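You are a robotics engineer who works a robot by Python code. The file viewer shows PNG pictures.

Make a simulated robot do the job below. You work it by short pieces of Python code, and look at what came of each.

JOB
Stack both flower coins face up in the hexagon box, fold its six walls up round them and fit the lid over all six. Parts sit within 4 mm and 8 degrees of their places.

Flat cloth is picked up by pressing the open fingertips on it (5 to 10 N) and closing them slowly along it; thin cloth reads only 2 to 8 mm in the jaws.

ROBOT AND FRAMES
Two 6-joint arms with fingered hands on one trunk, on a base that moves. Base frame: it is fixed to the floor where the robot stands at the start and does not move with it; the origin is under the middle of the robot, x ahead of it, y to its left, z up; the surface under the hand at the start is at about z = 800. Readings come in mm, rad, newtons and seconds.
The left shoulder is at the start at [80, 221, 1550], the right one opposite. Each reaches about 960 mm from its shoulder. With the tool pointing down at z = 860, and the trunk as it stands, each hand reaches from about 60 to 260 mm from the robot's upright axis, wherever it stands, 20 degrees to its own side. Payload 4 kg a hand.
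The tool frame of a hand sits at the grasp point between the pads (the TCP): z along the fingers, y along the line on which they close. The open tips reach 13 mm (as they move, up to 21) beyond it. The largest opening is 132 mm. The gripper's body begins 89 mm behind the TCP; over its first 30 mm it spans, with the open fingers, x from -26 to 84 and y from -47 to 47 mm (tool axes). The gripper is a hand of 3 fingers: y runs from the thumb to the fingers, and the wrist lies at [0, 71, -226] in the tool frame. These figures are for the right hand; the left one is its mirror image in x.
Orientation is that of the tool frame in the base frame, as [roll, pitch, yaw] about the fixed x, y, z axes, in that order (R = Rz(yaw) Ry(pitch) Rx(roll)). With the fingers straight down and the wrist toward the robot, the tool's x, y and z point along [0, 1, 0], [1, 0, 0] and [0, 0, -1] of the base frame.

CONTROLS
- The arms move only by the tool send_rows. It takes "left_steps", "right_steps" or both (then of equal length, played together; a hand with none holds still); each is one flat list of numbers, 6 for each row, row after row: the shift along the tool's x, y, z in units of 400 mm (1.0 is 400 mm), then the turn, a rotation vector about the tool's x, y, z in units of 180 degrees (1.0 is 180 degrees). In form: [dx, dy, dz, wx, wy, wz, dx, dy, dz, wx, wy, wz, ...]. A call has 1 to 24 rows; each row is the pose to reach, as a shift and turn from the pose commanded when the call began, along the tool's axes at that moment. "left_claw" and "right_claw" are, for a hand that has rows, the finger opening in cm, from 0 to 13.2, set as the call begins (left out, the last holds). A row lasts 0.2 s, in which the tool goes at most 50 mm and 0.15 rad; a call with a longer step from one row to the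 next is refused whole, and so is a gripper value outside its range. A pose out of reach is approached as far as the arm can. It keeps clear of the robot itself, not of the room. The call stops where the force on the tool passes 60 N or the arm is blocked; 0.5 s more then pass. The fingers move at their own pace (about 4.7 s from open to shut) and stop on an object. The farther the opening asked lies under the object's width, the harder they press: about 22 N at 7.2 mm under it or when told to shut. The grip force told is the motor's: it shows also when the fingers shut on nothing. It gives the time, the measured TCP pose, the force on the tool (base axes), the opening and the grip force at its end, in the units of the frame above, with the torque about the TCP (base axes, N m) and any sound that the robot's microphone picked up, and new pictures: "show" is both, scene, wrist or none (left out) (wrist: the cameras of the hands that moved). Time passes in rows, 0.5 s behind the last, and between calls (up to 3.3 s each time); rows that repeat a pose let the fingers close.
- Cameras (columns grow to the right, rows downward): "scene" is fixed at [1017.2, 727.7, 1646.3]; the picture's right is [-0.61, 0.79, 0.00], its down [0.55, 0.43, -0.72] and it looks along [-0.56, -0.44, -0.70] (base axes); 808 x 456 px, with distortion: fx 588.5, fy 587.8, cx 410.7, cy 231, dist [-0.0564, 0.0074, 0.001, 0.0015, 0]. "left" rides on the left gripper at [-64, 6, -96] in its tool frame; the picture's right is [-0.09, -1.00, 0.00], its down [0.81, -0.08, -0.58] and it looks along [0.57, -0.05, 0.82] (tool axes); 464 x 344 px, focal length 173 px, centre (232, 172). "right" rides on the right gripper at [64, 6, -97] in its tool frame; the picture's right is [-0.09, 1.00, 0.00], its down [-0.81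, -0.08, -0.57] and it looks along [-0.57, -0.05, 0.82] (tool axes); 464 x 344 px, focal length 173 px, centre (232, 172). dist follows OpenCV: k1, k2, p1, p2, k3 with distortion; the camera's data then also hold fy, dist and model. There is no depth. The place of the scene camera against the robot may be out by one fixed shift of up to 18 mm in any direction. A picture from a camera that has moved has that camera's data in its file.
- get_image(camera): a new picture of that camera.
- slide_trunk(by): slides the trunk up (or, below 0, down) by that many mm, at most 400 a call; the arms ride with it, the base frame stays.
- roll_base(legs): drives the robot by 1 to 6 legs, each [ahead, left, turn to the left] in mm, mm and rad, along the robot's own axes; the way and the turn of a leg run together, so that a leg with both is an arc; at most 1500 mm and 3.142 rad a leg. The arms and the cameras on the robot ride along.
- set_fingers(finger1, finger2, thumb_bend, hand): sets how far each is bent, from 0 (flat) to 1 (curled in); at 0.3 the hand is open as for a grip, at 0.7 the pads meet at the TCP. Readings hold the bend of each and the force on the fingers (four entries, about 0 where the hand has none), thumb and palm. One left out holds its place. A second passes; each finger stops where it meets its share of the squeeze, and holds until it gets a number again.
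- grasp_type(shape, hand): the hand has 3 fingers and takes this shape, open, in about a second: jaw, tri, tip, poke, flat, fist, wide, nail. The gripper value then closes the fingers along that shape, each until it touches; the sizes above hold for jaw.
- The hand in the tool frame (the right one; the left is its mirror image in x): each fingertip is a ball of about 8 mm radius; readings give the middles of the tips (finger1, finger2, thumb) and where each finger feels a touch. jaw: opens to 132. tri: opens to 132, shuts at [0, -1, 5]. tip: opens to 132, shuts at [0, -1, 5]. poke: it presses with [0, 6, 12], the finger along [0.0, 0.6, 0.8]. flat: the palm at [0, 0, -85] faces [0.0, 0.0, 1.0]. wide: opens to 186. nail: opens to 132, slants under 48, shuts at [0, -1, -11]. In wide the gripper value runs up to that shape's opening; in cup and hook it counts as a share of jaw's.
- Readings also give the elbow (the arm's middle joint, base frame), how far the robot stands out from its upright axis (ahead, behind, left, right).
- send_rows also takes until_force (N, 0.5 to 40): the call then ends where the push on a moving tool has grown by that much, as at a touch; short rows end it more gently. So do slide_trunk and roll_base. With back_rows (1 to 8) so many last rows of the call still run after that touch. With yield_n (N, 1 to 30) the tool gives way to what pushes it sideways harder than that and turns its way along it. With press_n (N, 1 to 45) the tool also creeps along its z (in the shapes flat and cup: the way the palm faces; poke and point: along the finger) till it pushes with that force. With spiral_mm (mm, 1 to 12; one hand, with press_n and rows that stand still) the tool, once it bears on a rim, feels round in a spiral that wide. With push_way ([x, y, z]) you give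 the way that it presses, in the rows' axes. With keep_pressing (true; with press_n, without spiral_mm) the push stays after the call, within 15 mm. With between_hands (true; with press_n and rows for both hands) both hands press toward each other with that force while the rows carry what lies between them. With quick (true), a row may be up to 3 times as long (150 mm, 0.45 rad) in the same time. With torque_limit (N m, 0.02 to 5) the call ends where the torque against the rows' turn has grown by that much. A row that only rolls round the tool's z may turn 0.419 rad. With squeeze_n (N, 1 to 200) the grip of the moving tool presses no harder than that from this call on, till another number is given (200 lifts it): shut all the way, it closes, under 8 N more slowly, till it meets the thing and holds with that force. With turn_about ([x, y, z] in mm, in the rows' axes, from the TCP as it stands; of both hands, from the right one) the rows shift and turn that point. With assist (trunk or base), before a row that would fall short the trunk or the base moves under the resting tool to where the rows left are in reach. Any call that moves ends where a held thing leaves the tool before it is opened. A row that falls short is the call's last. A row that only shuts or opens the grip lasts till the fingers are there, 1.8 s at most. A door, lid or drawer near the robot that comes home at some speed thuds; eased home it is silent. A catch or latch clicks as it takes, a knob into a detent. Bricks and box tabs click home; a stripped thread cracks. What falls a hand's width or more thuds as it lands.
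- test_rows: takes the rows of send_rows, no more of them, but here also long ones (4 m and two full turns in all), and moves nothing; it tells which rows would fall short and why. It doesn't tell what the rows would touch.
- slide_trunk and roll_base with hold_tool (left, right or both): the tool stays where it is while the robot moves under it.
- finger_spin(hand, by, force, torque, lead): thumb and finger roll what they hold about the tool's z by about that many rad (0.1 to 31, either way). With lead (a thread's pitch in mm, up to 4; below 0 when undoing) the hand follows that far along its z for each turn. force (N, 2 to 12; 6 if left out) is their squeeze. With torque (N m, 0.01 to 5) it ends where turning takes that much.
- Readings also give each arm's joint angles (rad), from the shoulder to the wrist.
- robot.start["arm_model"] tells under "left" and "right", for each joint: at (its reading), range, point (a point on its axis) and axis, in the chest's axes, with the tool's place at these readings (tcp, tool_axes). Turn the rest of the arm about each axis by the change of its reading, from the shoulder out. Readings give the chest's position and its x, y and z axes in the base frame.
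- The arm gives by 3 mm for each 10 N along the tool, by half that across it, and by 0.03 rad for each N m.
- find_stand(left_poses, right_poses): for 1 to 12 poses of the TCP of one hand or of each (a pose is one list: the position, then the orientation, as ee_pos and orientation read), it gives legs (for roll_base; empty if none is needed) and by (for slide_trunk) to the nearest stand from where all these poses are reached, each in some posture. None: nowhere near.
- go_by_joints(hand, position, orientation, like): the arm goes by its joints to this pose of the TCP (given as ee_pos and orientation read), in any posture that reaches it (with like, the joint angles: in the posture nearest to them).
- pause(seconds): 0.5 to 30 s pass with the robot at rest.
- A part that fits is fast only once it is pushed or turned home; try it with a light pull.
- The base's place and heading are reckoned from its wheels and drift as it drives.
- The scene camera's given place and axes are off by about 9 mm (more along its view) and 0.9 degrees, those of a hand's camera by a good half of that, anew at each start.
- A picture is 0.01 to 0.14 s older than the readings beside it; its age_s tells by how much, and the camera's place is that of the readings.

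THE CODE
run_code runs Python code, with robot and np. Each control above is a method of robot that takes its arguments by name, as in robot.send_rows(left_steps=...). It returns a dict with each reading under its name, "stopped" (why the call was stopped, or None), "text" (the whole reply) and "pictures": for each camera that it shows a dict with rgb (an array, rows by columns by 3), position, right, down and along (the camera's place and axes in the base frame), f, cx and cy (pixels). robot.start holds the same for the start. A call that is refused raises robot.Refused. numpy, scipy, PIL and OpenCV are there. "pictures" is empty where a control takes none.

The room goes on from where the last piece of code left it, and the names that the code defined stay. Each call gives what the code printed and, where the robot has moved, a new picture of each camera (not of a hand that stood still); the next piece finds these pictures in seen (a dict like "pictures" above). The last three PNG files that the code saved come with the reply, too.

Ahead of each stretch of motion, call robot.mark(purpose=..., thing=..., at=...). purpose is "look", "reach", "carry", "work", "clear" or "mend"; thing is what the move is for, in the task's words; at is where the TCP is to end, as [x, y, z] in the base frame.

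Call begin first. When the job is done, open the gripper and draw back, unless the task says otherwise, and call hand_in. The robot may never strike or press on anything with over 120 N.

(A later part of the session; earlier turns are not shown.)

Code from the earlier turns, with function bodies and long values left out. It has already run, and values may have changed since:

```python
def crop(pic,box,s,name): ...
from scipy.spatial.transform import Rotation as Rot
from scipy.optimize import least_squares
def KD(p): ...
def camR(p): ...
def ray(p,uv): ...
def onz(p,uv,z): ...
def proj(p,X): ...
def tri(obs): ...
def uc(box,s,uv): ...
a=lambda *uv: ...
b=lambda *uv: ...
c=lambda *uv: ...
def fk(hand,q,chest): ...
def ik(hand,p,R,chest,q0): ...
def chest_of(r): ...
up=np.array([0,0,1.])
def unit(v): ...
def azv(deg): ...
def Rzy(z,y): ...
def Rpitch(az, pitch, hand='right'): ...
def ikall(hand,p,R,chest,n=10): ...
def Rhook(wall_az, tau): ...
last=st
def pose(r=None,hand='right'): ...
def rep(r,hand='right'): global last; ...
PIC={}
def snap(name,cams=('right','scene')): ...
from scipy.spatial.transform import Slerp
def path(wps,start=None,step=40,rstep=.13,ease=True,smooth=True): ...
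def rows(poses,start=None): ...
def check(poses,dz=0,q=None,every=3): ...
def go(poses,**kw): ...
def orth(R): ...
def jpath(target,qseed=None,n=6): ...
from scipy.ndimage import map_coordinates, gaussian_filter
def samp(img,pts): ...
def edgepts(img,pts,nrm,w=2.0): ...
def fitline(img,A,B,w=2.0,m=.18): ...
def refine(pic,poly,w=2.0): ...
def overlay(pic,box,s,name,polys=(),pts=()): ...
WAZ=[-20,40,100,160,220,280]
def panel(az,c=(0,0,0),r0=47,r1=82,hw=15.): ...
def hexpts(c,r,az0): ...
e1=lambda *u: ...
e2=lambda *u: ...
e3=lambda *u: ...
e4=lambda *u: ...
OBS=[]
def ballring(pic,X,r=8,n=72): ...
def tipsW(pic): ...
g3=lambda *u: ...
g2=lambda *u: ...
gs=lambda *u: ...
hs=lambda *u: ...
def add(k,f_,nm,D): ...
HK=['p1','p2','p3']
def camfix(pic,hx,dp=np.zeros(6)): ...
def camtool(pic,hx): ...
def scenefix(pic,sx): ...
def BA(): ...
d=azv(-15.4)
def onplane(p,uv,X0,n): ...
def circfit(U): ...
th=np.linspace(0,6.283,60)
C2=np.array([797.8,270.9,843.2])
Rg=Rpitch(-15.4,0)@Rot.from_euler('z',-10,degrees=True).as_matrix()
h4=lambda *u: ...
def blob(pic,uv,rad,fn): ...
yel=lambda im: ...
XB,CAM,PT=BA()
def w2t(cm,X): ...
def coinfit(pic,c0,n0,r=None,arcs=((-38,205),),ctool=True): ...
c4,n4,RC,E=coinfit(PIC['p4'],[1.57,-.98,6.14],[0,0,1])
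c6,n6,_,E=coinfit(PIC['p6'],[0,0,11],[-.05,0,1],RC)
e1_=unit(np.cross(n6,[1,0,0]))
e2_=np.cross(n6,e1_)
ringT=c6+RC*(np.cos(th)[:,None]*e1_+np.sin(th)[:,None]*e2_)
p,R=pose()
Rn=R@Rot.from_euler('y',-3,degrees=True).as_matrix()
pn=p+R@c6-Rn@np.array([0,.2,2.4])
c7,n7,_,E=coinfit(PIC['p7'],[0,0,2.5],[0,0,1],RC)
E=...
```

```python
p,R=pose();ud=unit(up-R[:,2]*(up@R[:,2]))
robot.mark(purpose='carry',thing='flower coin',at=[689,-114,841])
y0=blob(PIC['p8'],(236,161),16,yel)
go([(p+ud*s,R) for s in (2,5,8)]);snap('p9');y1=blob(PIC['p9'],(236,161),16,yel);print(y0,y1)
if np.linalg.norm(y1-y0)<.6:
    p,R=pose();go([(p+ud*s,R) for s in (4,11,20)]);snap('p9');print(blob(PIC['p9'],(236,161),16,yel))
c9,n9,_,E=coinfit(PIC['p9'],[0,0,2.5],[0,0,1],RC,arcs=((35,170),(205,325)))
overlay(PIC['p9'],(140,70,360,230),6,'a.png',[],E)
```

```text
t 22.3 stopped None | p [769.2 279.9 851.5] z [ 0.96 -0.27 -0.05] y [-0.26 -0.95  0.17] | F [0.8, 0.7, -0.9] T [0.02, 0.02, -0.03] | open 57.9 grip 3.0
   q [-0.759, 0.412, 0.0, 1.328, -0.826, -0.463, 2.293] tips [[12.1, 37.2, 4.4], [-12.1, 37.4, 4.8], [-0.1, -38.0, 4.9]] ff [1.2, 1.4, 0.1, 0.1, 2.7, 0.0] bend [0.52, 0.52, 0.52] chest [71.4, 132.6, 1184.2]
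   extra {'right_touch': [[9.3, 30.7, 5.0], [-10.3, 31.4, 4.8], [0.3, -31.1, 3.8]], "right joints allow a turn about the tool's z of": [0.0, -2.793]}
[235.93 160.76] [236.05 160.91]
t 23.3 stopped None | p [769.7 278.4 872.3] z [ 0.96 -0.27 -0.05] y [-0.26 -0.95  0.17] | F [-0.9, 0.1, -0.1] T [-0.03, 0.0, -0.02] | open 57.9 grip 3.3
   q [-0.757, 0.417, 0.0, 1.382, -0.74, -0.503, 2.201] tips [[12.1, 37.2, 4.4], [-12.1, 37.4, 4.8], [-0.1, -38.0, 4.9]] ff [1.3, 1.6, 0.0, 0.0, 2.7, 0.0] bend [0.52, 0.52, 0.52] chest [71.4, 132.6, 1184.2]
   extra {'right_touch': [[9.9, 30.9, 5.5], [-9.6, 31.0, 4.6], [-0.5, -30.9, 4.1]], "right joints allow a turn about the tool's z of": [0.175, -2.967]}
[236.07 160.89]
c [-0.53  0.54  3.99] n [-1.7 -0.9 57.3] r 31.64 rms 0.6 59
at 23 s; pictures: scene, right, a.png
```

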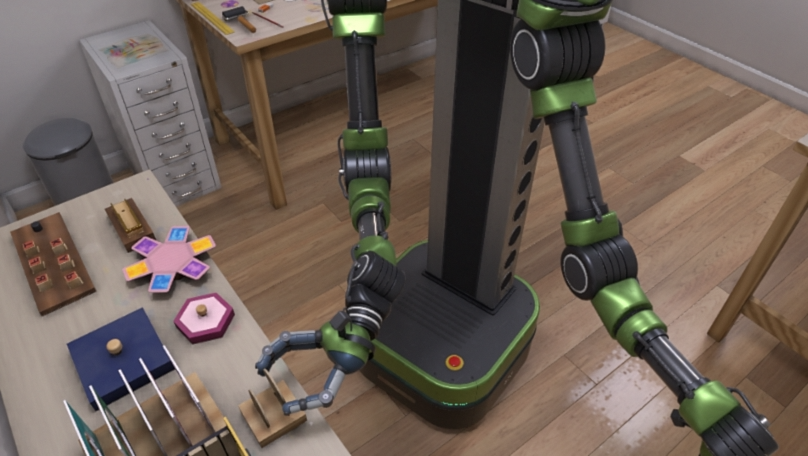

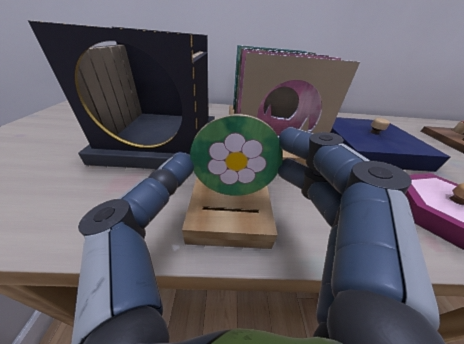

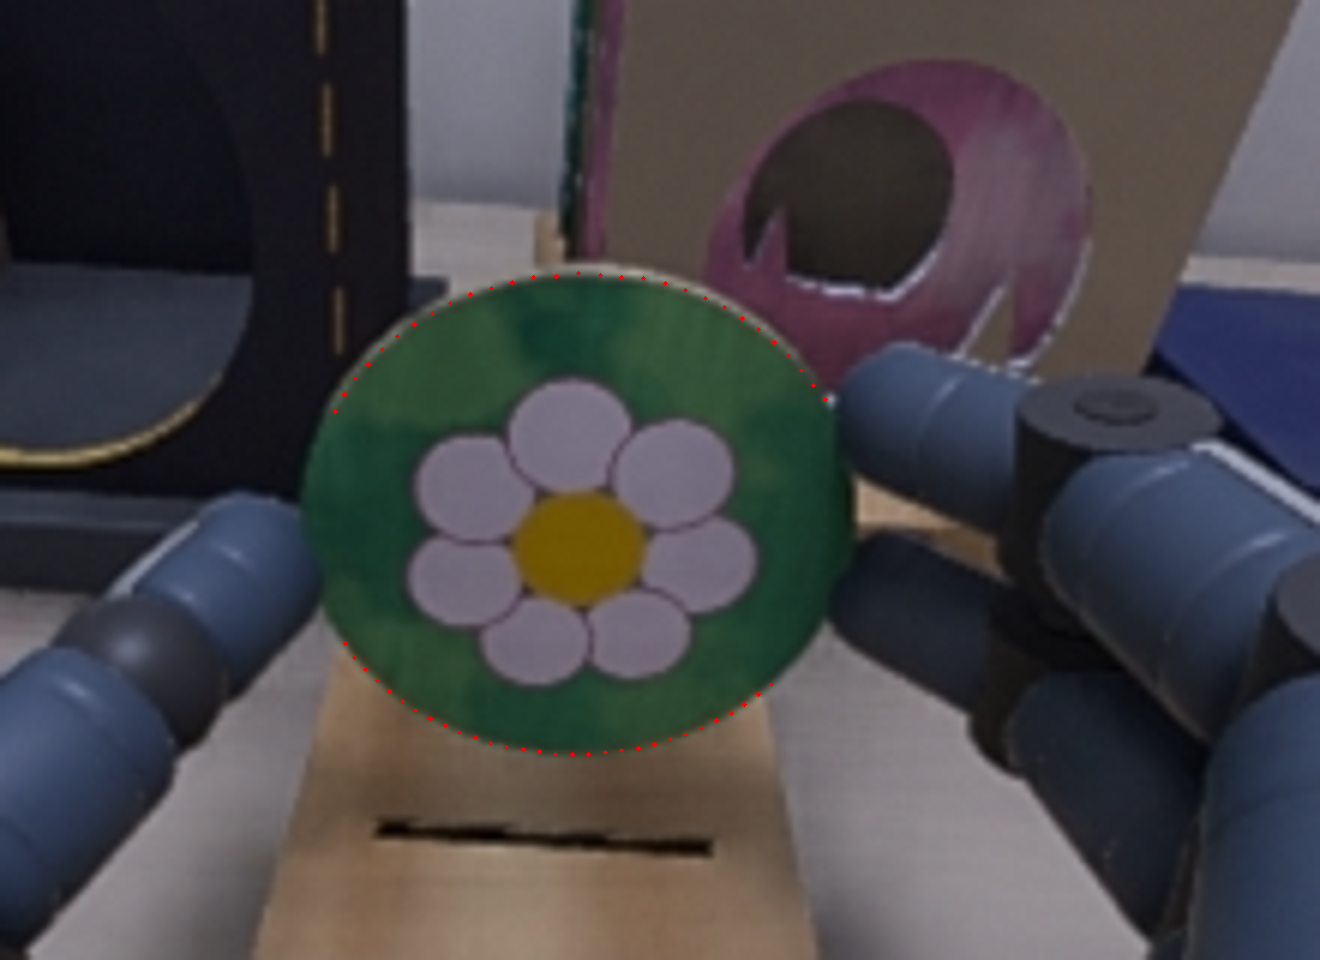

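```python
BC=XB[12:15].copy();Rp=Rpitch(-50,90)
p,R=pose();sl=Slerp([0,1],Rot.from_matrix([R,Rp]))
wp=[([745,225,905],sl(.18).as_matrix()),([712,50,912],sl(.6).as_matrix()),([692,-92,885],sl(.95).as_matrix()),([BC[0],BC[1],858],Rp)]
pl=path(wp,step=34,rstep=.12);check(pl)
t=robot.test_rows(right_steps=rows(pl))['text'];print(t)
if 'fall short' not in t:
    robot.mark(purpose='carry',thing='flower coin',at=[BC[0],BC[1],841])
    go(pl);snap('p10');print(blob(PIC['p10'],(236,161),16,yel))
    cm=camfix(PIC['p10'],XB[:6])
    overlay(PIC['p10'],(70,0,400,260),4,'a.png',[proj(cm,panel(z+XB[15],BC,*XB[16:19])) for z in WAZ]);crop(PIC['p10_s'],(100,170,260,330),6,'b.png')
```

```text
0 [764.45 269.31 880.38] [-0.75  0.42  0.    1.43 -0.66 -0.57  2.17] 0.0
3 [739.19 203.82 906.87] [-0.69  0.38  0.    1.74 -0.39 -0.95  2.15] 0.0
6 [722.59 117.66 911.07] [-0.52  0.38  0.    1.94 -0.16 -1.27  2.23] 0.0
9 [708.87  29.77 911.45] [-0.29  0.44  0.    2.02  0.09 -1.56  2.35] 0.0
12 [696.89 -56.63 897.59] [-0.03  0.5   0.    1.95  0.35 -1.75  2.49] 0.0
15 [ 688.82 -113.69  858.  ] [ 0.14  0.51  0.    1.81  0.51 -1.78  2.55] 0.0
every row is in reach
right fingertips at the last pose, as now bent (base frame): [[668.0, -145.0, 854.0], [653.0, -127.0, 854.0], [718.0, -88.0, 855.0]]
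t 26.9 stopped None | p [ 687.9 -109.6  859.7] z [ 0. -0. -1.] y [-0.77 -0.64  0.  ] | F [-0.1, -0.2, -0.1] T [0.02, 0.02, -0.01] | open 57.9 grip 3.5
   q [0.134, 0.51, 0.0, 1.829, 0.51, -1.794, 2.564] tips [[12.1, 37.2, 4.4], [-12.1, 37.4, 4.8], [-0.1, -38.0, 4.9]] ff [1.2, 1.5, 0.0, 0.0, 2.7, 0.0] bend [0.52, 0.52, 0.52] chest [70.8, 131.0, 1184.3]
   extra {'right_touch': [[10.1, 30.5, 5.0], [-10.1, 31.3, 5.1], [0.1, -31.1, 3.6]], "right joints allow a turn about the tool's z of": [0.524, -0.524]}
[236.1  160.74]
at 27 s; pictures: scene, right, a.png, b.png
```

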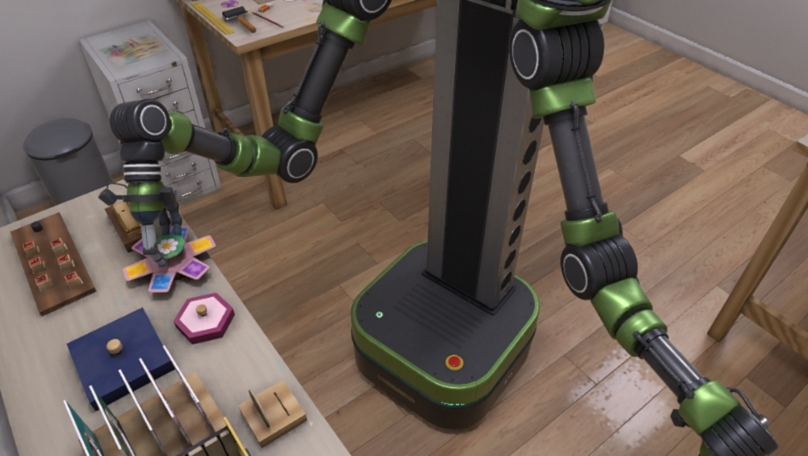

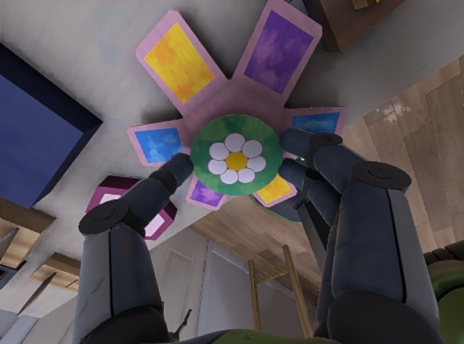

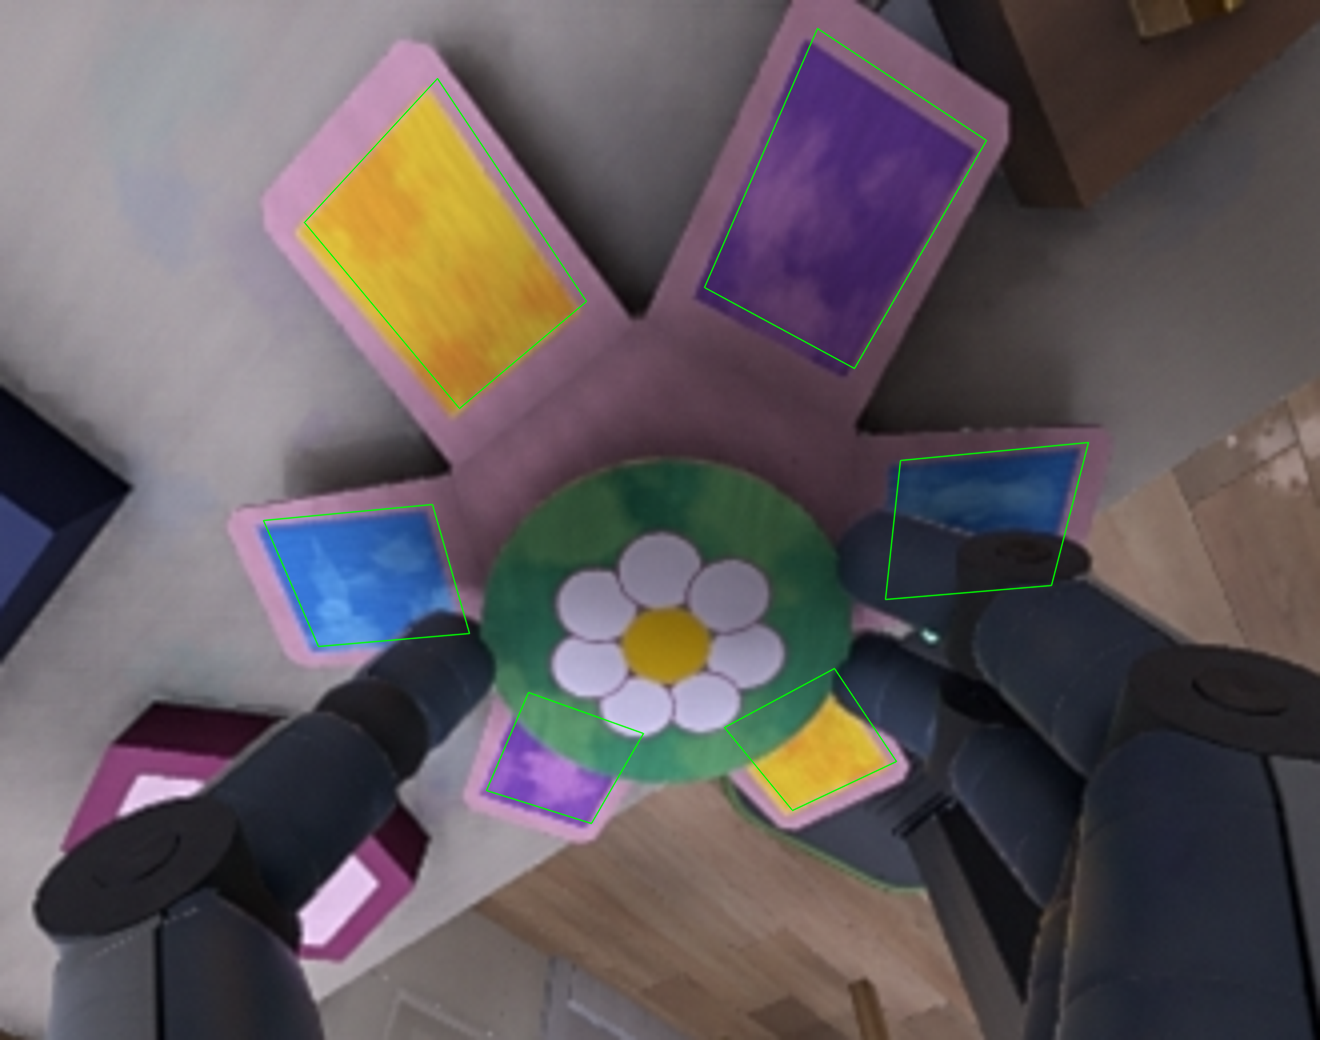

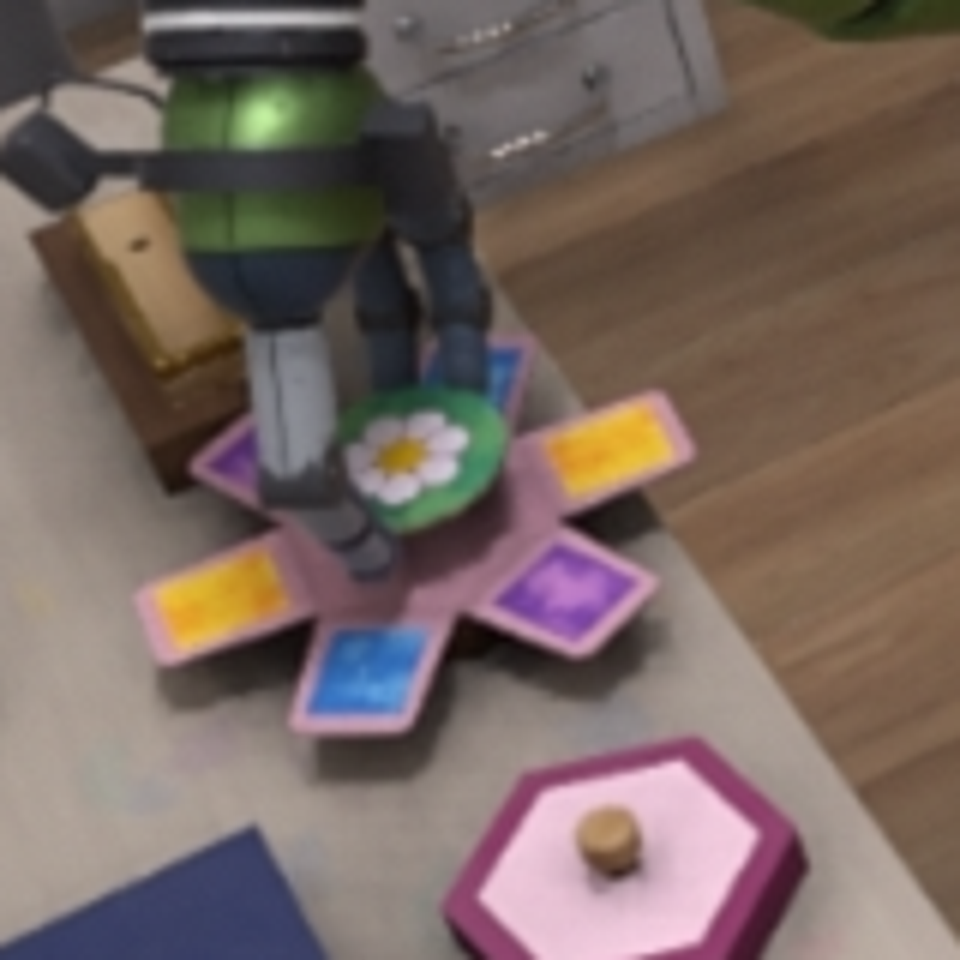

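```python
k10=lambda *u:uc((70,0),4,u)
cm=camfix(PIC['p10'],XB[:6]);polys=[]
for z in (-20,280):
    u=refine(PIC['p10'],proj(cm,panel(z+XB[15],BC,*XB[16:19]))+[-2.2,2.6],2.5);polys.append(u)
    for j in range(4): OBS.append(('p10',('pan',z,j),u[j]))
for z,us in {40:[(258,526),(425,511),(311,653)],100:[(483,795),(587,829)],160:[(789,814),(892,766)],220:[(892,467),(1080,449)]}.items():
    pr=proj(cm,panel(z+XB[15],BC,*XB[16:19]))
    for u in us: u=np.array(k10(*u));OBS.append(('p10',('pan',z,int(np.linalg.norm(pr-u,axis=1).argmin())),u))
add('p10',k10,'blue',{'NRb':(133,488),'NRt':(55,534)})
HK.append('p10');XB,CAM,PT=BA();BC=XB[12:15].copy();cm=CAM['p10']
print('box in tool',w2t(cm,BC))
for z,us in {-20:[(395,42),(424,44),(264,198),(264,224),(450,467),(632,317)],280:[(645,317),(1008,105),(1009,137),(856,430)],40:[(447,476),(238,507),(227,521),(287,657),(307,667)]}.items():
    for u in us:
        X=onz(cm,k10(*u),BC[2])-BC;print(z,round(X@azv(z+XB[15]),1),round(X@azv(z+90+XB[15]),1),end=' | ')
    print()
print('block',[onz(cm,k10(*u),800.8) for u in [(1020,204),(1087,208)]],[onz(CAM['p1'],e1(*u),800.8) for u in [(492,817),(637,838)]])
print('block top',tri([(CAM['s'],a(143,328)),(CAM['p1'],e1(641,871)),(CAM['p2'],e2(1352,218))]),tri([(CAM['s'],a(317,255)),(CAM['p1'],e1(486,849)),(CAM['p2'],e2(1331,344))]))
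c10,n10,_,E=coinfit(PIC['p10'],[0,0,3.5],[0,0,1],RC,arcs=((35,170),(205,325)))
```

```text
rms 0.6717405544569177
hand [-0.7  -1.46 -2.27] [-0.26 -0.47  0.14] [0.33 0.27 0.24]
scene [ -4.6  -16.02  -6.11] [-0.09  0.46  0.11]
box [ 689.26 -112.57  827.2    -0.17   45.2    79.78   14.83] [0.46 0.51 0.62 0.13 0.13 0.21 0.06]
lid [734.2   43.01 820.71 -35.13  40.95  51.16 801.3   51.13] [0.42 0.47 0.64 0.18 0.16 0.25 0.67 0.41]
dp [[ 0.38  0.34 -0.02  0.03 -0.03  0.1 ]
 [-0.58  0.12  0.18 -0.03 -0.02 -0.  ]
 [-0.12 -0.11 -0.3   0.04  0.07  0.01]
 [ 0.6   0.14  0.23 -0.   -0.02  0.01]
 [-0.26 -0.41 -0.05 -0.   -0.01 -0.06]]
box in tool [ 2.68  0.23 32.28]
-20 86.0 -14.9 | -20 83.4 -18.0 | -20 85.5 15.2 | -20 83.4 18.0 | -20 38.9 21.6 | -20 39.1 -21.5 | 
280 39.1 21.1 | 280 85.9 -15.8 | 280 83.1 -18.4 | 280 38.3 -21.7 | 
40 39.2 -21.3 | 40 81.7 -19.3 | 40 85.2 -16.7 | 40 86.1 15.5 | 40 82.7 18.5 | 
block [array([ 667.75, -199.43,  800.8 ]), array([ 656.91, -206.05,  800.8 ])] [array([ 668.12, -200.86,  800.8 ]), array([ 723.66, -216.15,  800.8 ])]
block top (array([ 723.81, -215.8 ,  824.26]), [0.6, 0.5, 0.2]) (array([ 667.48, -200.56,  823.69]), [0.3, 0.4, 0.6])
c [-0.26  0.58  3.68] n [-1.1 -0.4 57.3] r 31.64 rms 1.24 47
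at 27 s; pictures: none, as the robot has not moved
```

```python
def boxtool(pic,guess,walls=(-20,280)):
    """box centre in the tool frame from the panels seen"""
    cm=camfix(pic,XB[:6]);U=[];X=[]
    for z in walls:
        Q=panel(z+XB[15],guess,*XB[16:19]);U+=list(refine(pic,proj(cm,Q),2.5));X+=list(Q-guess)
    U=np.array(U);X=np.array(X)
    s=least_squares(lambda x:np.r_[(proj(cm,x[:3]+Rot.from_euler('z',x[3],degrees=True).apply(X))-U).ravel()/.3,x[3]/.3],np.r_[guess,0],loss='soft_l1')
    print('box',s.x,'rms',round(s.fun.std(),2),'in tool',w2t(cm,s.x[:3]));return w2t(cm,s.x[:3])
p,R=pose();tg=p+R@np.array([3.05,-.3,18.0])
robot.mark(purpose='carry',thing='flower coin',at=list(tg))
go([(p+R@np.array(v),R) for v in ([1.5,-.15,5],[2.8,-.3,12],[3.05,-.3,16.5],[3.05,-.3,18])]);snap('p11')
bt=boxtool(PIC['p11'],BC)
if np.linalg.norm(bt[:2]-[-.4,.55])<1.0:
    robot.mark(purpose='clear',thing='flower coin',at=list(tg))
    go([pose()],right_claw=7.2);snap('p12')
    bt=boxtool(PIC['p12'],BC)
    c,n,_,E=coinfit(PIC['p12'],bt-[0,0,2.5],[0,0,1],RC,arcs=((-38,322),))
    crop(PIC['p12'],(70,0,400,260),4,'a.png')
```

```text
t 28.3 stopped None | p [ 691.7 -112.8  841.8] z [-0. -0. -1.] y [-0.77 -0.64  0.  ] | F [-0.6, -0.1, -0.9] T [0.02, 0.02, 0.02] | open 57.9 grip 3.1
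   q [0.14, 0.487, 0.0, 1.805, 0.506, -1.752, 2.534] tips [[12.1, 37.2, 4.4], [-12.1, 37.4, 4.8], [-0.1, -38.0, 4.9]] ff [1.2, 1.5, 0.0, 0.0, 2.6, 0.0] bend [0.52, 0.52, 0.52] chest [70.7, 131.0, 1184.3]
   extra {'right_touch': [[10.0, 30.9, 5.2], [-9.7, 30.7, 4.6], [0.5, -30.9, 4.0]], "right joints allow a turn about the tool's z of": [0.524, -0.524]}
box [ 690.12 -112.53  827.97   -0.1 ] rms 0.91 in tool [-1.18  0.06 13.74]
t 29.4 stopped None | p [ 691.7 -112.7  841.8] z [-0. -0. -1.] y [-0.77 -0.64  0.  ] | F [0.8, 0.0, -0.3] T [0.0, 0.01, 0.02] | open 71.4 grip 0.0
   q [0.138, 0.487, 0.0, 1.805, 0.506, -1.752, 2.534] tips [[12.3, 44.2, 5.0], [-11.4, 44.1, 5.2], [0.1, -44.8, 3.4]] ff [0.1, 0.1, 0.0, 0.0, 0.0, 0.1] bend [0.48, 0.48, 0.48] chest [70.7, 131.0, 1184.3]
   extra {'left_mean force': [0.34, 0.14, -0.04], 'right_mean force': [-0.22, 0.06, 0.11], "right joints allow a turn about the tool's z of": [0.524, -0.524]}
box [ 690.1  -112.57  827.97   -0.1 ] rms 1.02 in tool [-1.04  0.18 13.75]
c [ 0.58  0.7  11.88] n [-1.8 -0.6 57.3] r 31.64 rms 0.43 79
at 29 s; pictures: scene, right, a.png
```

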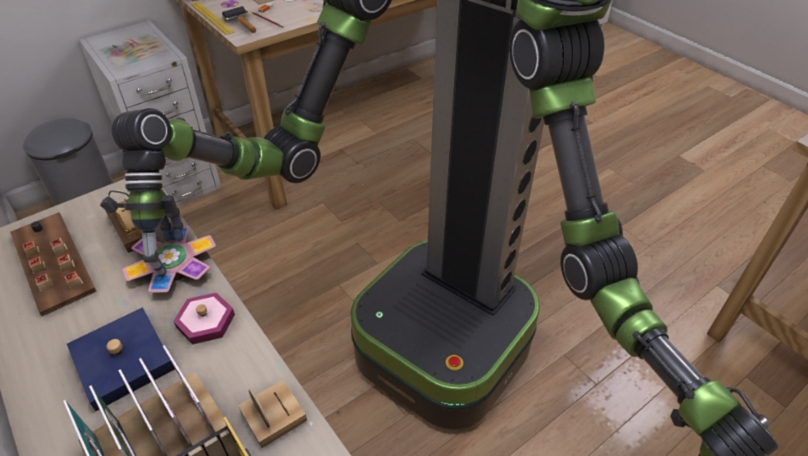

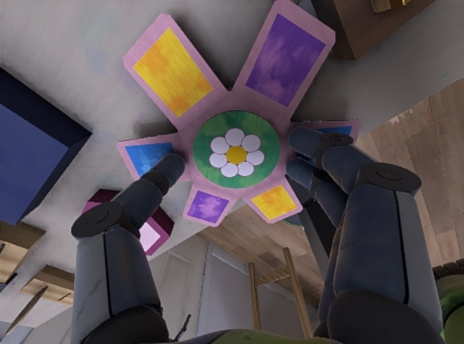

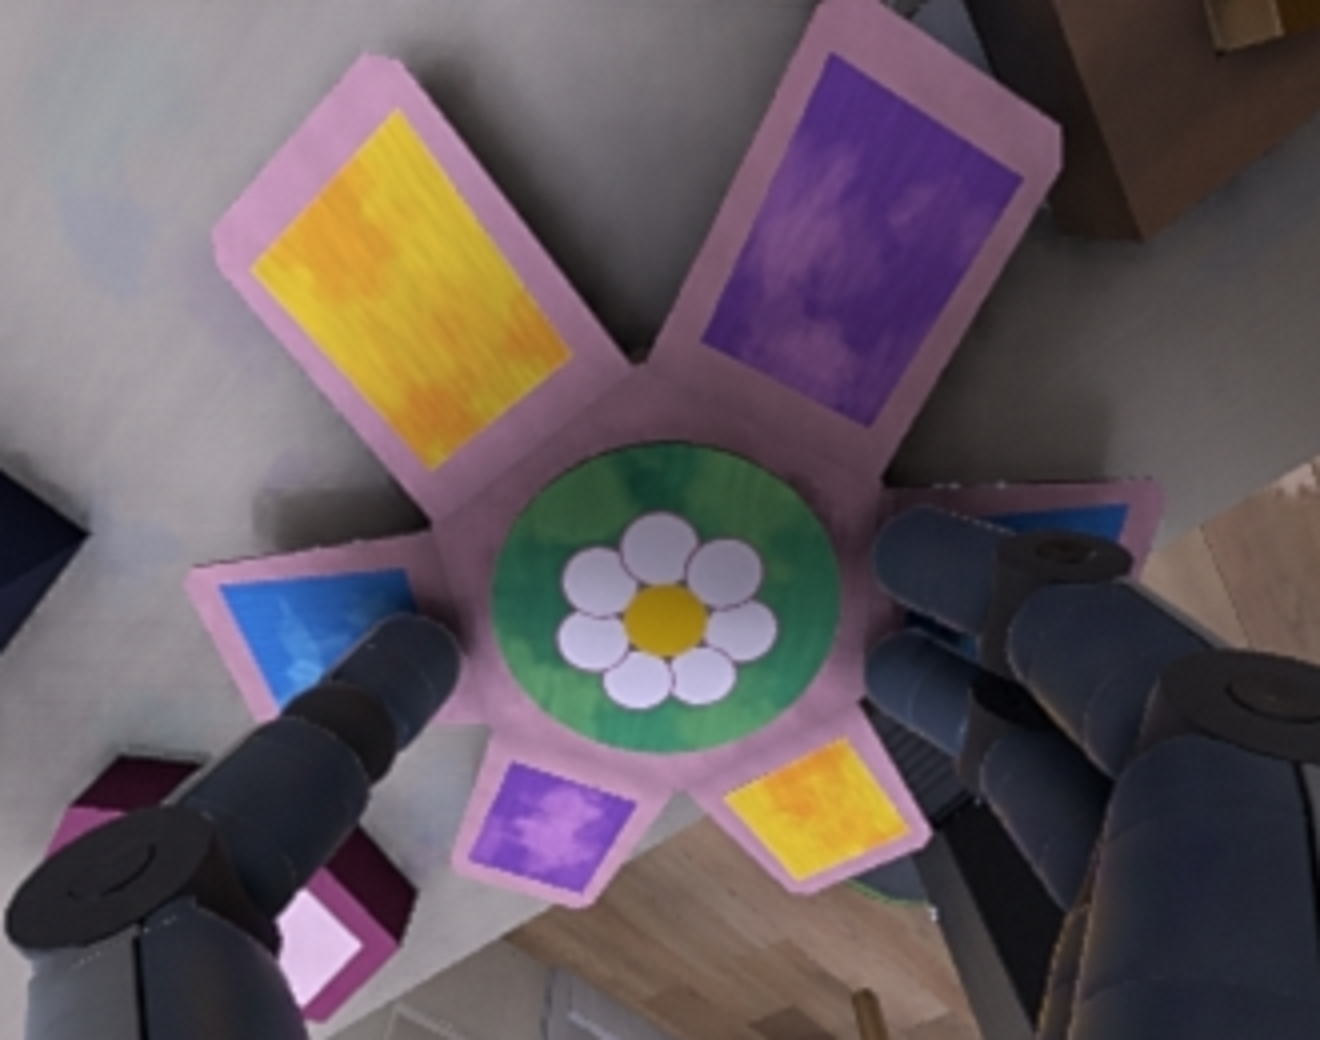

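```python
bt=boxtool(PIC['p12'],BC,(-20,280,100,160));print('coin1 offset (tool)',c-bt)
C2n=C2+d*4.5;pg=C2n-Rg@np.array([0,.2,2.4])
p,R=pose();sl=Slerp([0,1],Rot.from_matrix([R,Rg]))
wp=[(p+[0,3,25],R),([705,50,905],sl(.4).as_matrix()),([730,240,880],sl(.85).as_matrix()),(pg-d*38+up*6,Rg),(pg-d*14,Rg)]
pl=path(wp,step=38,rstep=.13);check(pl,every=2)
t=robot.test_rows(right_steps=rows(pl))['text'];print(t)
if 'fall short' not in t:
    robot.mark(purpose='reach',thing='second flower coin',at=list(pg))
    go(pl);snap('p13')
    c13,n13,_,E=coinfit(PIC['p13'],w2t(camfix(PIC['p13'],XB[:6]),C2n),[0,0,1],RC)
    overlay(PIC['p13'],(140,70,360,230),6,'a.png',[],E)
```

```text
box [ 690.2  -112.52  827.75   -0.17] rms 0.84 in tool [-1.02  0.08 13.97]
coin1 offset (tool) [ 1.6   0.62 -2.08]
0 [ 691.7  -110.81  862.34] [ 0.12  0.53  0.    1.8   0.5  -1.79  2.56] 0.0
2 [693.91 -75.42 888.18] [ 0.01  0.48  0.    1.95  0.38 -1.75  2.48] 0.0
4 [699.68  -6.61 901.63] [-0.2   0.43  0.    2.03  0.18 -1.62  2.39] 0.0
6 [706.07  60.95 904.89] [-0.4   0.37  0.    2.03 -0.03 -1.43  2.3 ] 0.0
8 [711.91 126.45 900.72] [-0.57  0.33  0.    1.95 -0.22 -1.2   2.23] 0.0
10 [719.53 191.4  891.45] [-0.7   0.33  0.    1.79 -0.42 -0.95  2.21] 0.0
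12 [731.84 245.39 877.99] [-0.77  0.34  0.    1.59 -0.63 -0.7   2.23] 0.0
14 [768.02 280.13 847.39] [-0.76  0.42  0.    1.27 -0.98 -0.4   2.41] 0.0
15 [786.38 274.25 843.17] [-0.73  0.45  0.    1.21 -0.99 -0.36  2.43] 0.0
every row is in reach
right fingertips at the last pose, as now bent (base frame): [[779.0, 232.0, 862.0], [778.0, 228.0, 839.0], [801.0, 315.0, 835.0]]
t 33.2 stopped None | p [785.1 273.4 841.1] z [ 0.97 -0.26 -0.  ] y [-0.26 -0.95  0.17] | F [0.1, 0.3, -0.7] T [0.04, 0.01, -0.01] | open 71.7 grip 0.1
   q [-0.728, 0.426, 0.0, 1.246, -0.956, -0.367, 2.396] tips [[12.3, 44.2, 5.0], [-11.4, 44.1, 5.2], [0.1, -44.8, 3.4]] ff [0.1, 0.0, 0.0, 0.0, 0.0, 0.0] bend [0.48, 0.48, 0.48] chest [70.7, 132.6, 1184.6]
   extra {"right joints allow a turn about the tool's z of": [0.0, -2.443]}
c [ 2.66 -0.15 17.75] n [ 1.1  1.6 57.3] r 31.64 rms 1.01 53
at 33 s; pictures: scene, right, a.png
```

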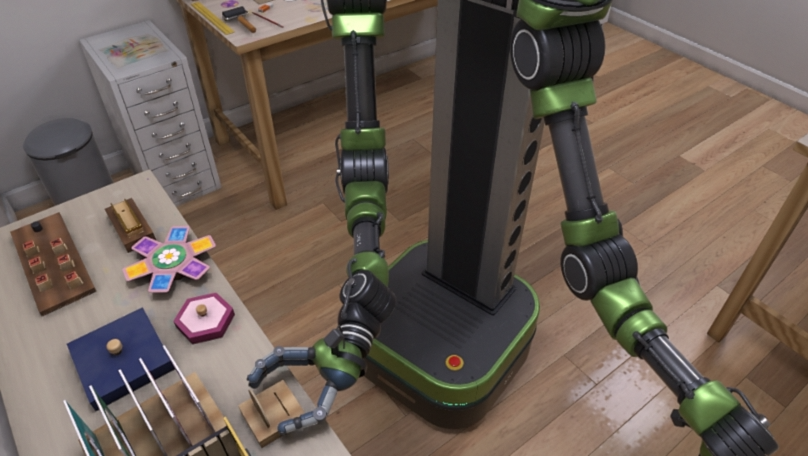

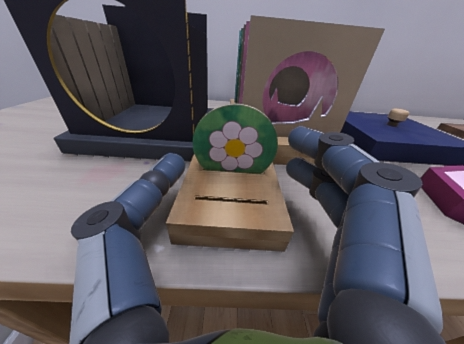

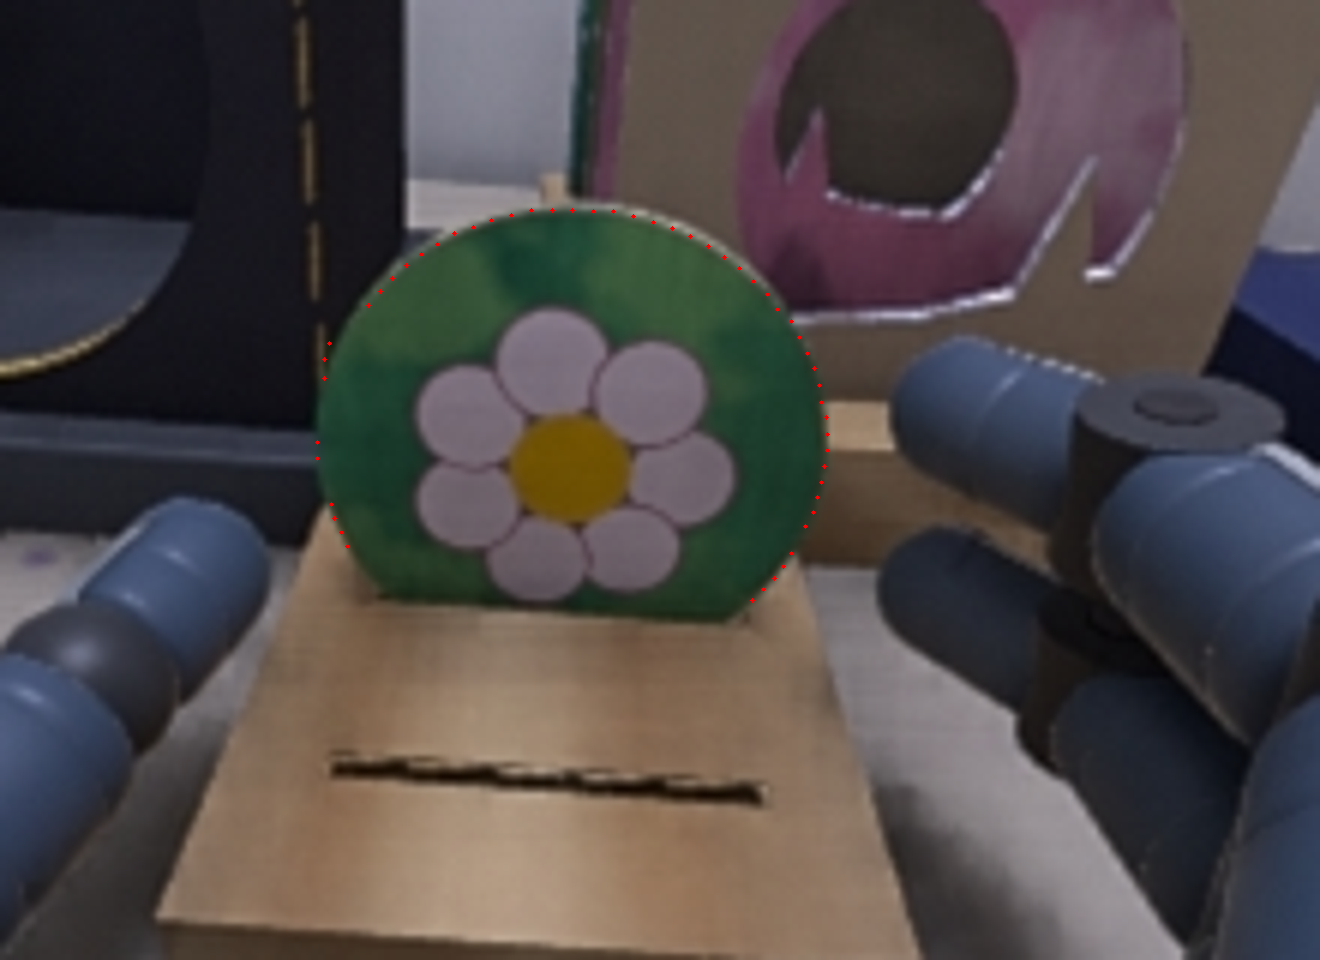

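```python
def coinmatch(pic,c0,ref='p7',cref=None,nref=None,rot0=0):
    """pose of a coin in the tool frame by matching its print with a reference picture"""
    cref=c7 if cref is None else cref;nref=n7 if nref is None else nref
    g=np.array([(x,y) for x in np.arange(-19,26,.8) for y in np.arange(-26,26,.8) if x*x+y*y<26**2 and x>-17])
    def pts(c,n,a_):
        e1_=unit(np.array([1,0,0])-n*n[0]);e2_=np.cross(n,e1_);ca,sa=np.cos(a_),np.sin(a_)
        return c+(g[:,:1]*ca-g[:,1:]*sa)*e1_+(g[:,:1]*sa+g[:,1:]*ca)*e2_
    def val(im,pc,X):
        u=proj(camtool(pc,XB[:6]),X);v=np.stack([map_coordinates(im[...,k],[u[:,1],u[:,0]],order=1) for k in range(3)],1);return (v-v.mean(0))/v.std(0)
    x=np.r_[c0,0,0,rot0]
    for sg in (2,.8):
        A=gaussian_filter(PIC[ref]['rgb'].astype(float),(sg,sg,0));B=gaussian_filter(pic['rgb'].astype(float),(sg,sg,0));v0=val(A,PIC[ref],pts(cref,nref,0))
        s=least_squares(lambda x:(val(B,pic,pts(x[:3],unit([x[3]/57.3,x[4]/57.3,1]),x[5]/57.3))-v0).ravel(),x);x=s.x
    print('coin match',x,'rms',round(s.fun.std(),2));return x
x=coinmatch(PIC['p13'],c13);cc=.5*(x[:3]+c13)
p,R=pose();pn=p+R@(cc-[0,.2,2.5])
robot.mark(purpose='reach',thing='second flower coin',at=list(pn))
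go([(p+(pn-p)*s,R) for s in (.35,.75,1)]);snap('p14')
x=coinmatch(PIC['p14'],[0,0,2.5]);c14,n14,_,E=coinfit(PIC['p14'],[0,0,2.5],[0,0,1],RC)
if 1.6<x[2]<3.1:
    go([pose()],right_claw=0,squeeze_n=3);snap('p15');x=coinmatch(PIC['p15'],[0,0,3])
    crop(PIC['p15'],(140,70,360,230),6,'a.png')
```

```text
coin match [ 2.57 -0.18 17.71  0.36  1.21  0.23] rms 0.09
t 34.2 stopped None | p [800.3 270.7 843.6] z [ 0.97 -0.26 -0.  ] y [-0.26 -0.95  0.17] | F [1.1, -0.5, 0.0] T [0.0, -0.04, 0.02] | open 71.7 grip 0.0
   q [-0.707, 0.456, 0.0, 1.208, -0.937, -0.346, 2.379] tips [[12.3, 44.2, 5.0], [-11.4, 44.1, 5.2], [0.1, -44.8, 3.4]] ff [0.1, 0.0, 0.1, 0.1, 0.1, 0.0] bend [0.48, 0.48, 0.48] chest [70.7, 132.6, 1184.6]
   extra {"right joints allow a turn about the tool's z of": [0.0, -2.269]}
coin match [-0.4   1.02  3.16 -0.22  1.2   0.26] rms 0.07
c [-0.24  1.04  3.06] n [ 0.1  1.6 57.3] r 31.64 rms 0.98 51
at 34 s; pictures: scene, right
```

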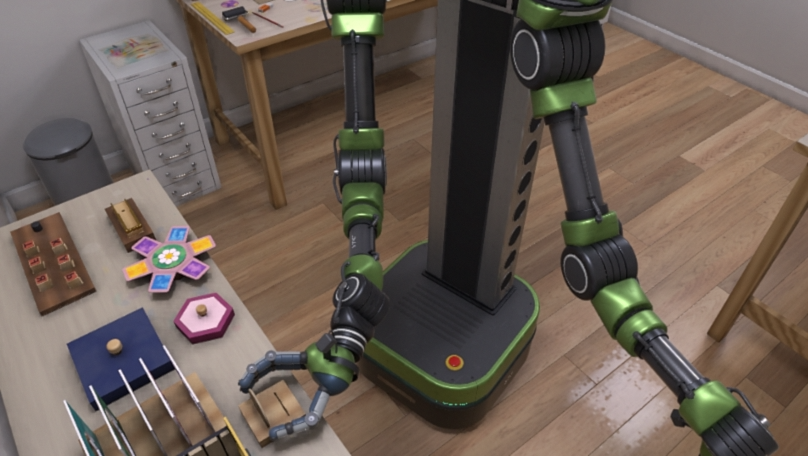

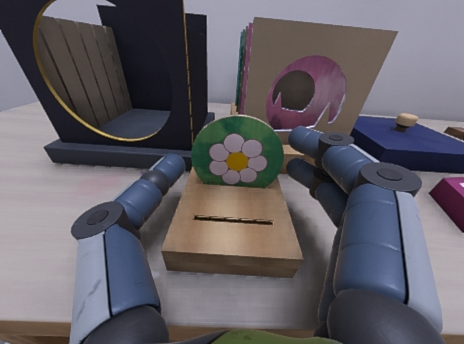

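```python
p,R=pose();Rn=R@Rot.from_euler('x',-1.3,degrees=True).as_matrix();pn=p+R@np.array([-.2,.5,.8])
go([(pn,Rn)]*5,right_claw=0,squeeze_n=3);snap('p15');x=coinmatch(PIC['p15'],[0,0,3]);x9=coinmatch(PIC['p9'],[0,0,3])
if x[2]<4.5 and 56<last['right_opening']<60:
    p,R=pose();robot.mark(purpose='carry',thing='second flower coin',at=[690,-112,842])
    go([(p+up*s,R) for s in (2,6,11,18,27)]);snap('p16');x=coinmatch(PIC['p16'],[0,0,3])
    crop(PIC['p16'],(140,70,360,230),6,'a.png')
```

```text
t 35.6 stopped None | p [798.9 269.6 846.1] z [ 0.96 -0.28  0.01] y [-0.28 -0.95  0.17] | F [0.3, 1.2, -0.3] T [0.01, 0.0, 0.01] | open 58.3 grip 2.5
   q [-0.71, 0.464, 0.0, 1.189, -1.033, -0.354, 2.468] tips [[12.3, 37.3, 5.0], [-11.4, 38.2, 5.4], [-0.3, -38.2, 3.8]] ff [1.2, 1.3, 0.0, 0.1, 2.7, 0.0] bend [0.53, 0.52, 0.52] chest [70.8, 132.6, 1184.6]
   extra {'left_mean force': [0.01, 0.06, 0.03], 'right_mean force': [0.28, -0.1, 0.04], 'right_touch': [[9.3, 31.3, 4.2], [-9.9, 31.8, 3.2], [0.2, -30.1, 3.8]], "right joints allow a turn about the tool's z of": [0.0, -2.269]}
coin match [-1.59  0.75  0.91  2.19 -0.03  2.48] rms 0.13
coin match [-0.41  0.51  3.23 -1.39 -0.96  4.44] rms 0.19
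t 37.1 stopped None | p [801.4 268.9 872.6] z [ 0.96 -0.28  0.01] y [-0.28 -0.95  0.17] | F [0.5, 1.1, 0.0] T [-0.02, -0.02, 0.01] | open 58.3 grip 3.3
   q [-0.709, 0.464, 0.0, 1.265, -0.867, -0.398, 2.292] tips [[12.3, 37.3, 5.0], [-11.4, 38.2, 5.4], [-0.3, -38.2, 3.8]] ff [1.1, 1.5, 0.1, 0.0, 2.6, 0.0] bend [0.53, 0.52, 0.52] chest [70.8, 132.6, 1184.6]
   extra {'right_touch': [[8.9, 30.0, 3.0], [-10.3, 31.9, 4.8], [-0.4, -30.5, 3.8]], "right joints allow a turn about the tool's z of": [0.0, -2.443]}
coin match [-1.86  0.55  1.09  0.76  0.36  2.61] rms 0.15
at 37 s; pictures: scene, right, a.png
```

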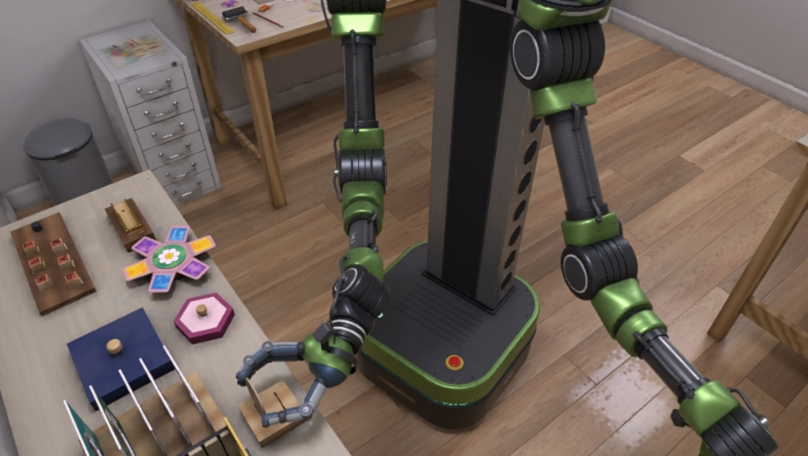

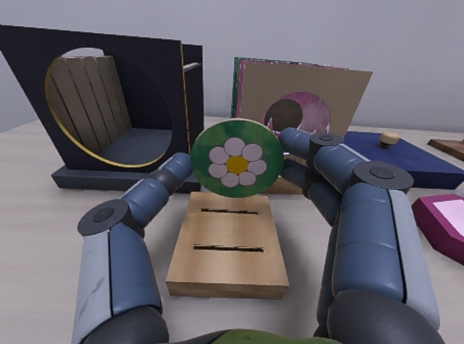

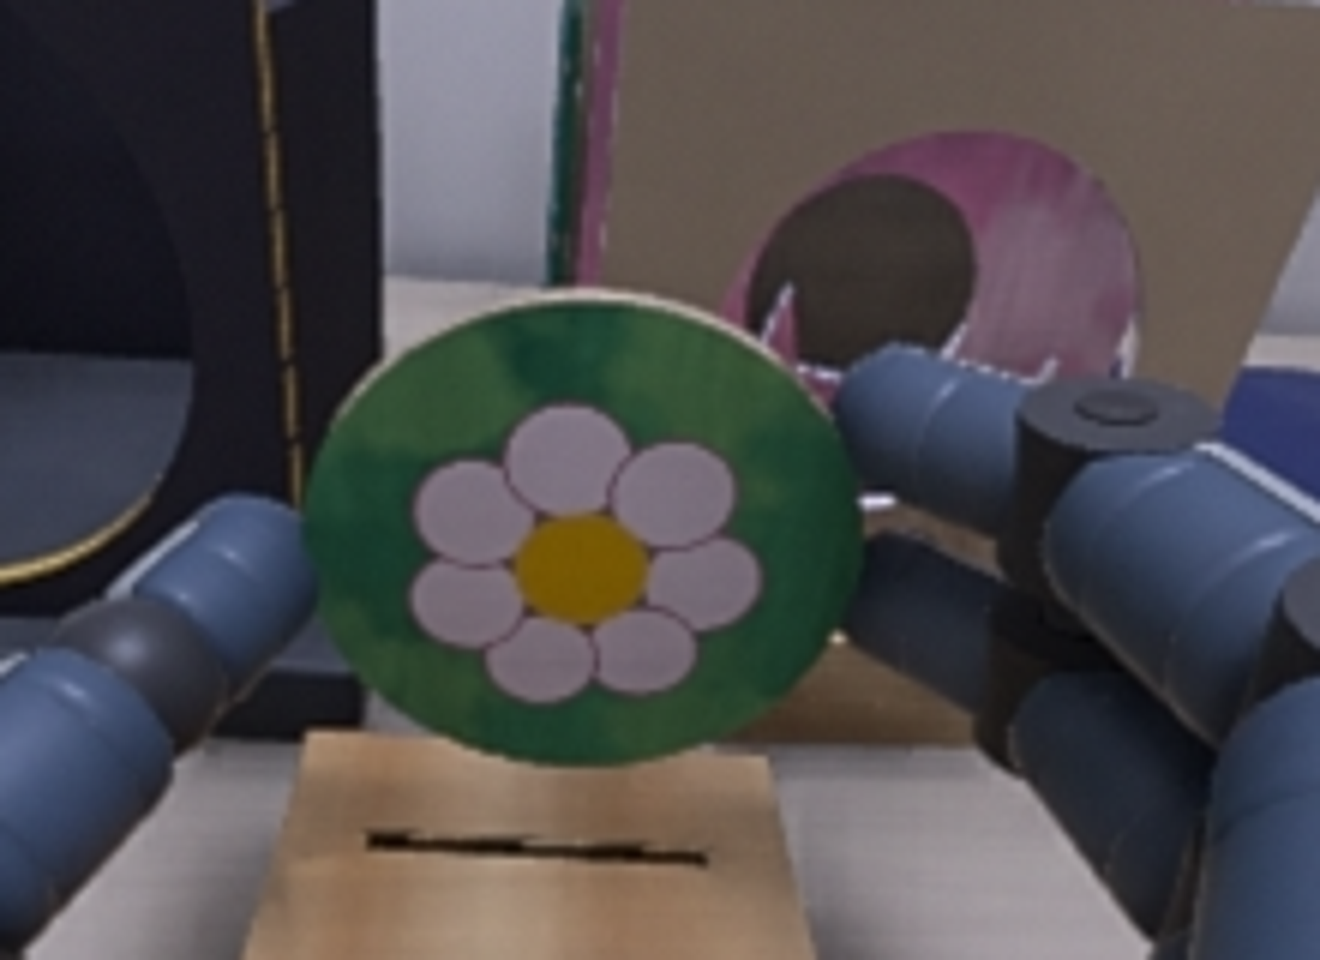

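```python
BC=np.array([690.0,-112.5,827.6]);cin=x[:3].copy()
p,R=pose();sl=Slerp([0,1],Rot.from_matrix([R,Rp]));tgt=BC-Rp@np.r_[cin[:2],0]+up*24
wp=[([760,228,905],sl(.18).as_matrix()),([712,50,912],sl(.6).as_matrix()),([693,-94,880],sl(.95).as_matrix()),(tgt+[.5,-2.5,0],Rp)]
pl=path(wp,step=34,rstep=.12)
t=robot.test_rows(right_steps=rows(pl))['text'];print(t)
if 'fall short' not in t:
    robot.mark(purpose='carry',thing='second flower coin',at=[tgt[0],tgt[1],842])
    go(pl);snap('p17');x=coinmatch(PIC['p17'],cin);bt=boxtool(PIC['p17'],BC)
    crop(PIC['p17'],(70,0,400,260),4,'a.png')
```

```text
every row is in reach
right fingertips at the last pose, as now bent (base frame): [[669.0, -148.0, 847.0], [653.0, -131.0, 847.0], [719.0, -91.0, 848.0]]
t 40.9 stopped None | p [ 689.4 -117.   852.5] z [-0. -0. -1.] y [-0.77 -0.64  0.  ] | F [-0.7, -0.3, -0.1] T [-0.01, -0.05, 0.0] | open 58.8 grip 3.0
   q [0.147, 0.503, 0.0, 1.815, 0.513, -1.777, 2.55] tips [[12.3, 37.3, 5.0], [-11.4, 38.2, 5.4], [-0.3, -38.2, 3.8]] ff [1.1, 1.5, 0.0, 0.1, 2.6, 0.1] bend [0.53, 0.52, 0.52] chest [71.3, 131.6, 1184.2]
   extra {'right_touch': [[9.8, 30.2, 3.2], [-10.0, 30.9, 3.2], [0.1, -30.9, 3.9]], "right joints allow a turn about the tool's z of": [0.524, -0.524]}
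coin match [-1.39  0.44  0.04  3.86  1.48  2.67] rms 0.74
box [ 689.35 -112.91  827.48   -0.09] rms 0.89 in tool [-2.83 -2.72 24.59]
at 41 s; pictures: scene, right, a.png
```

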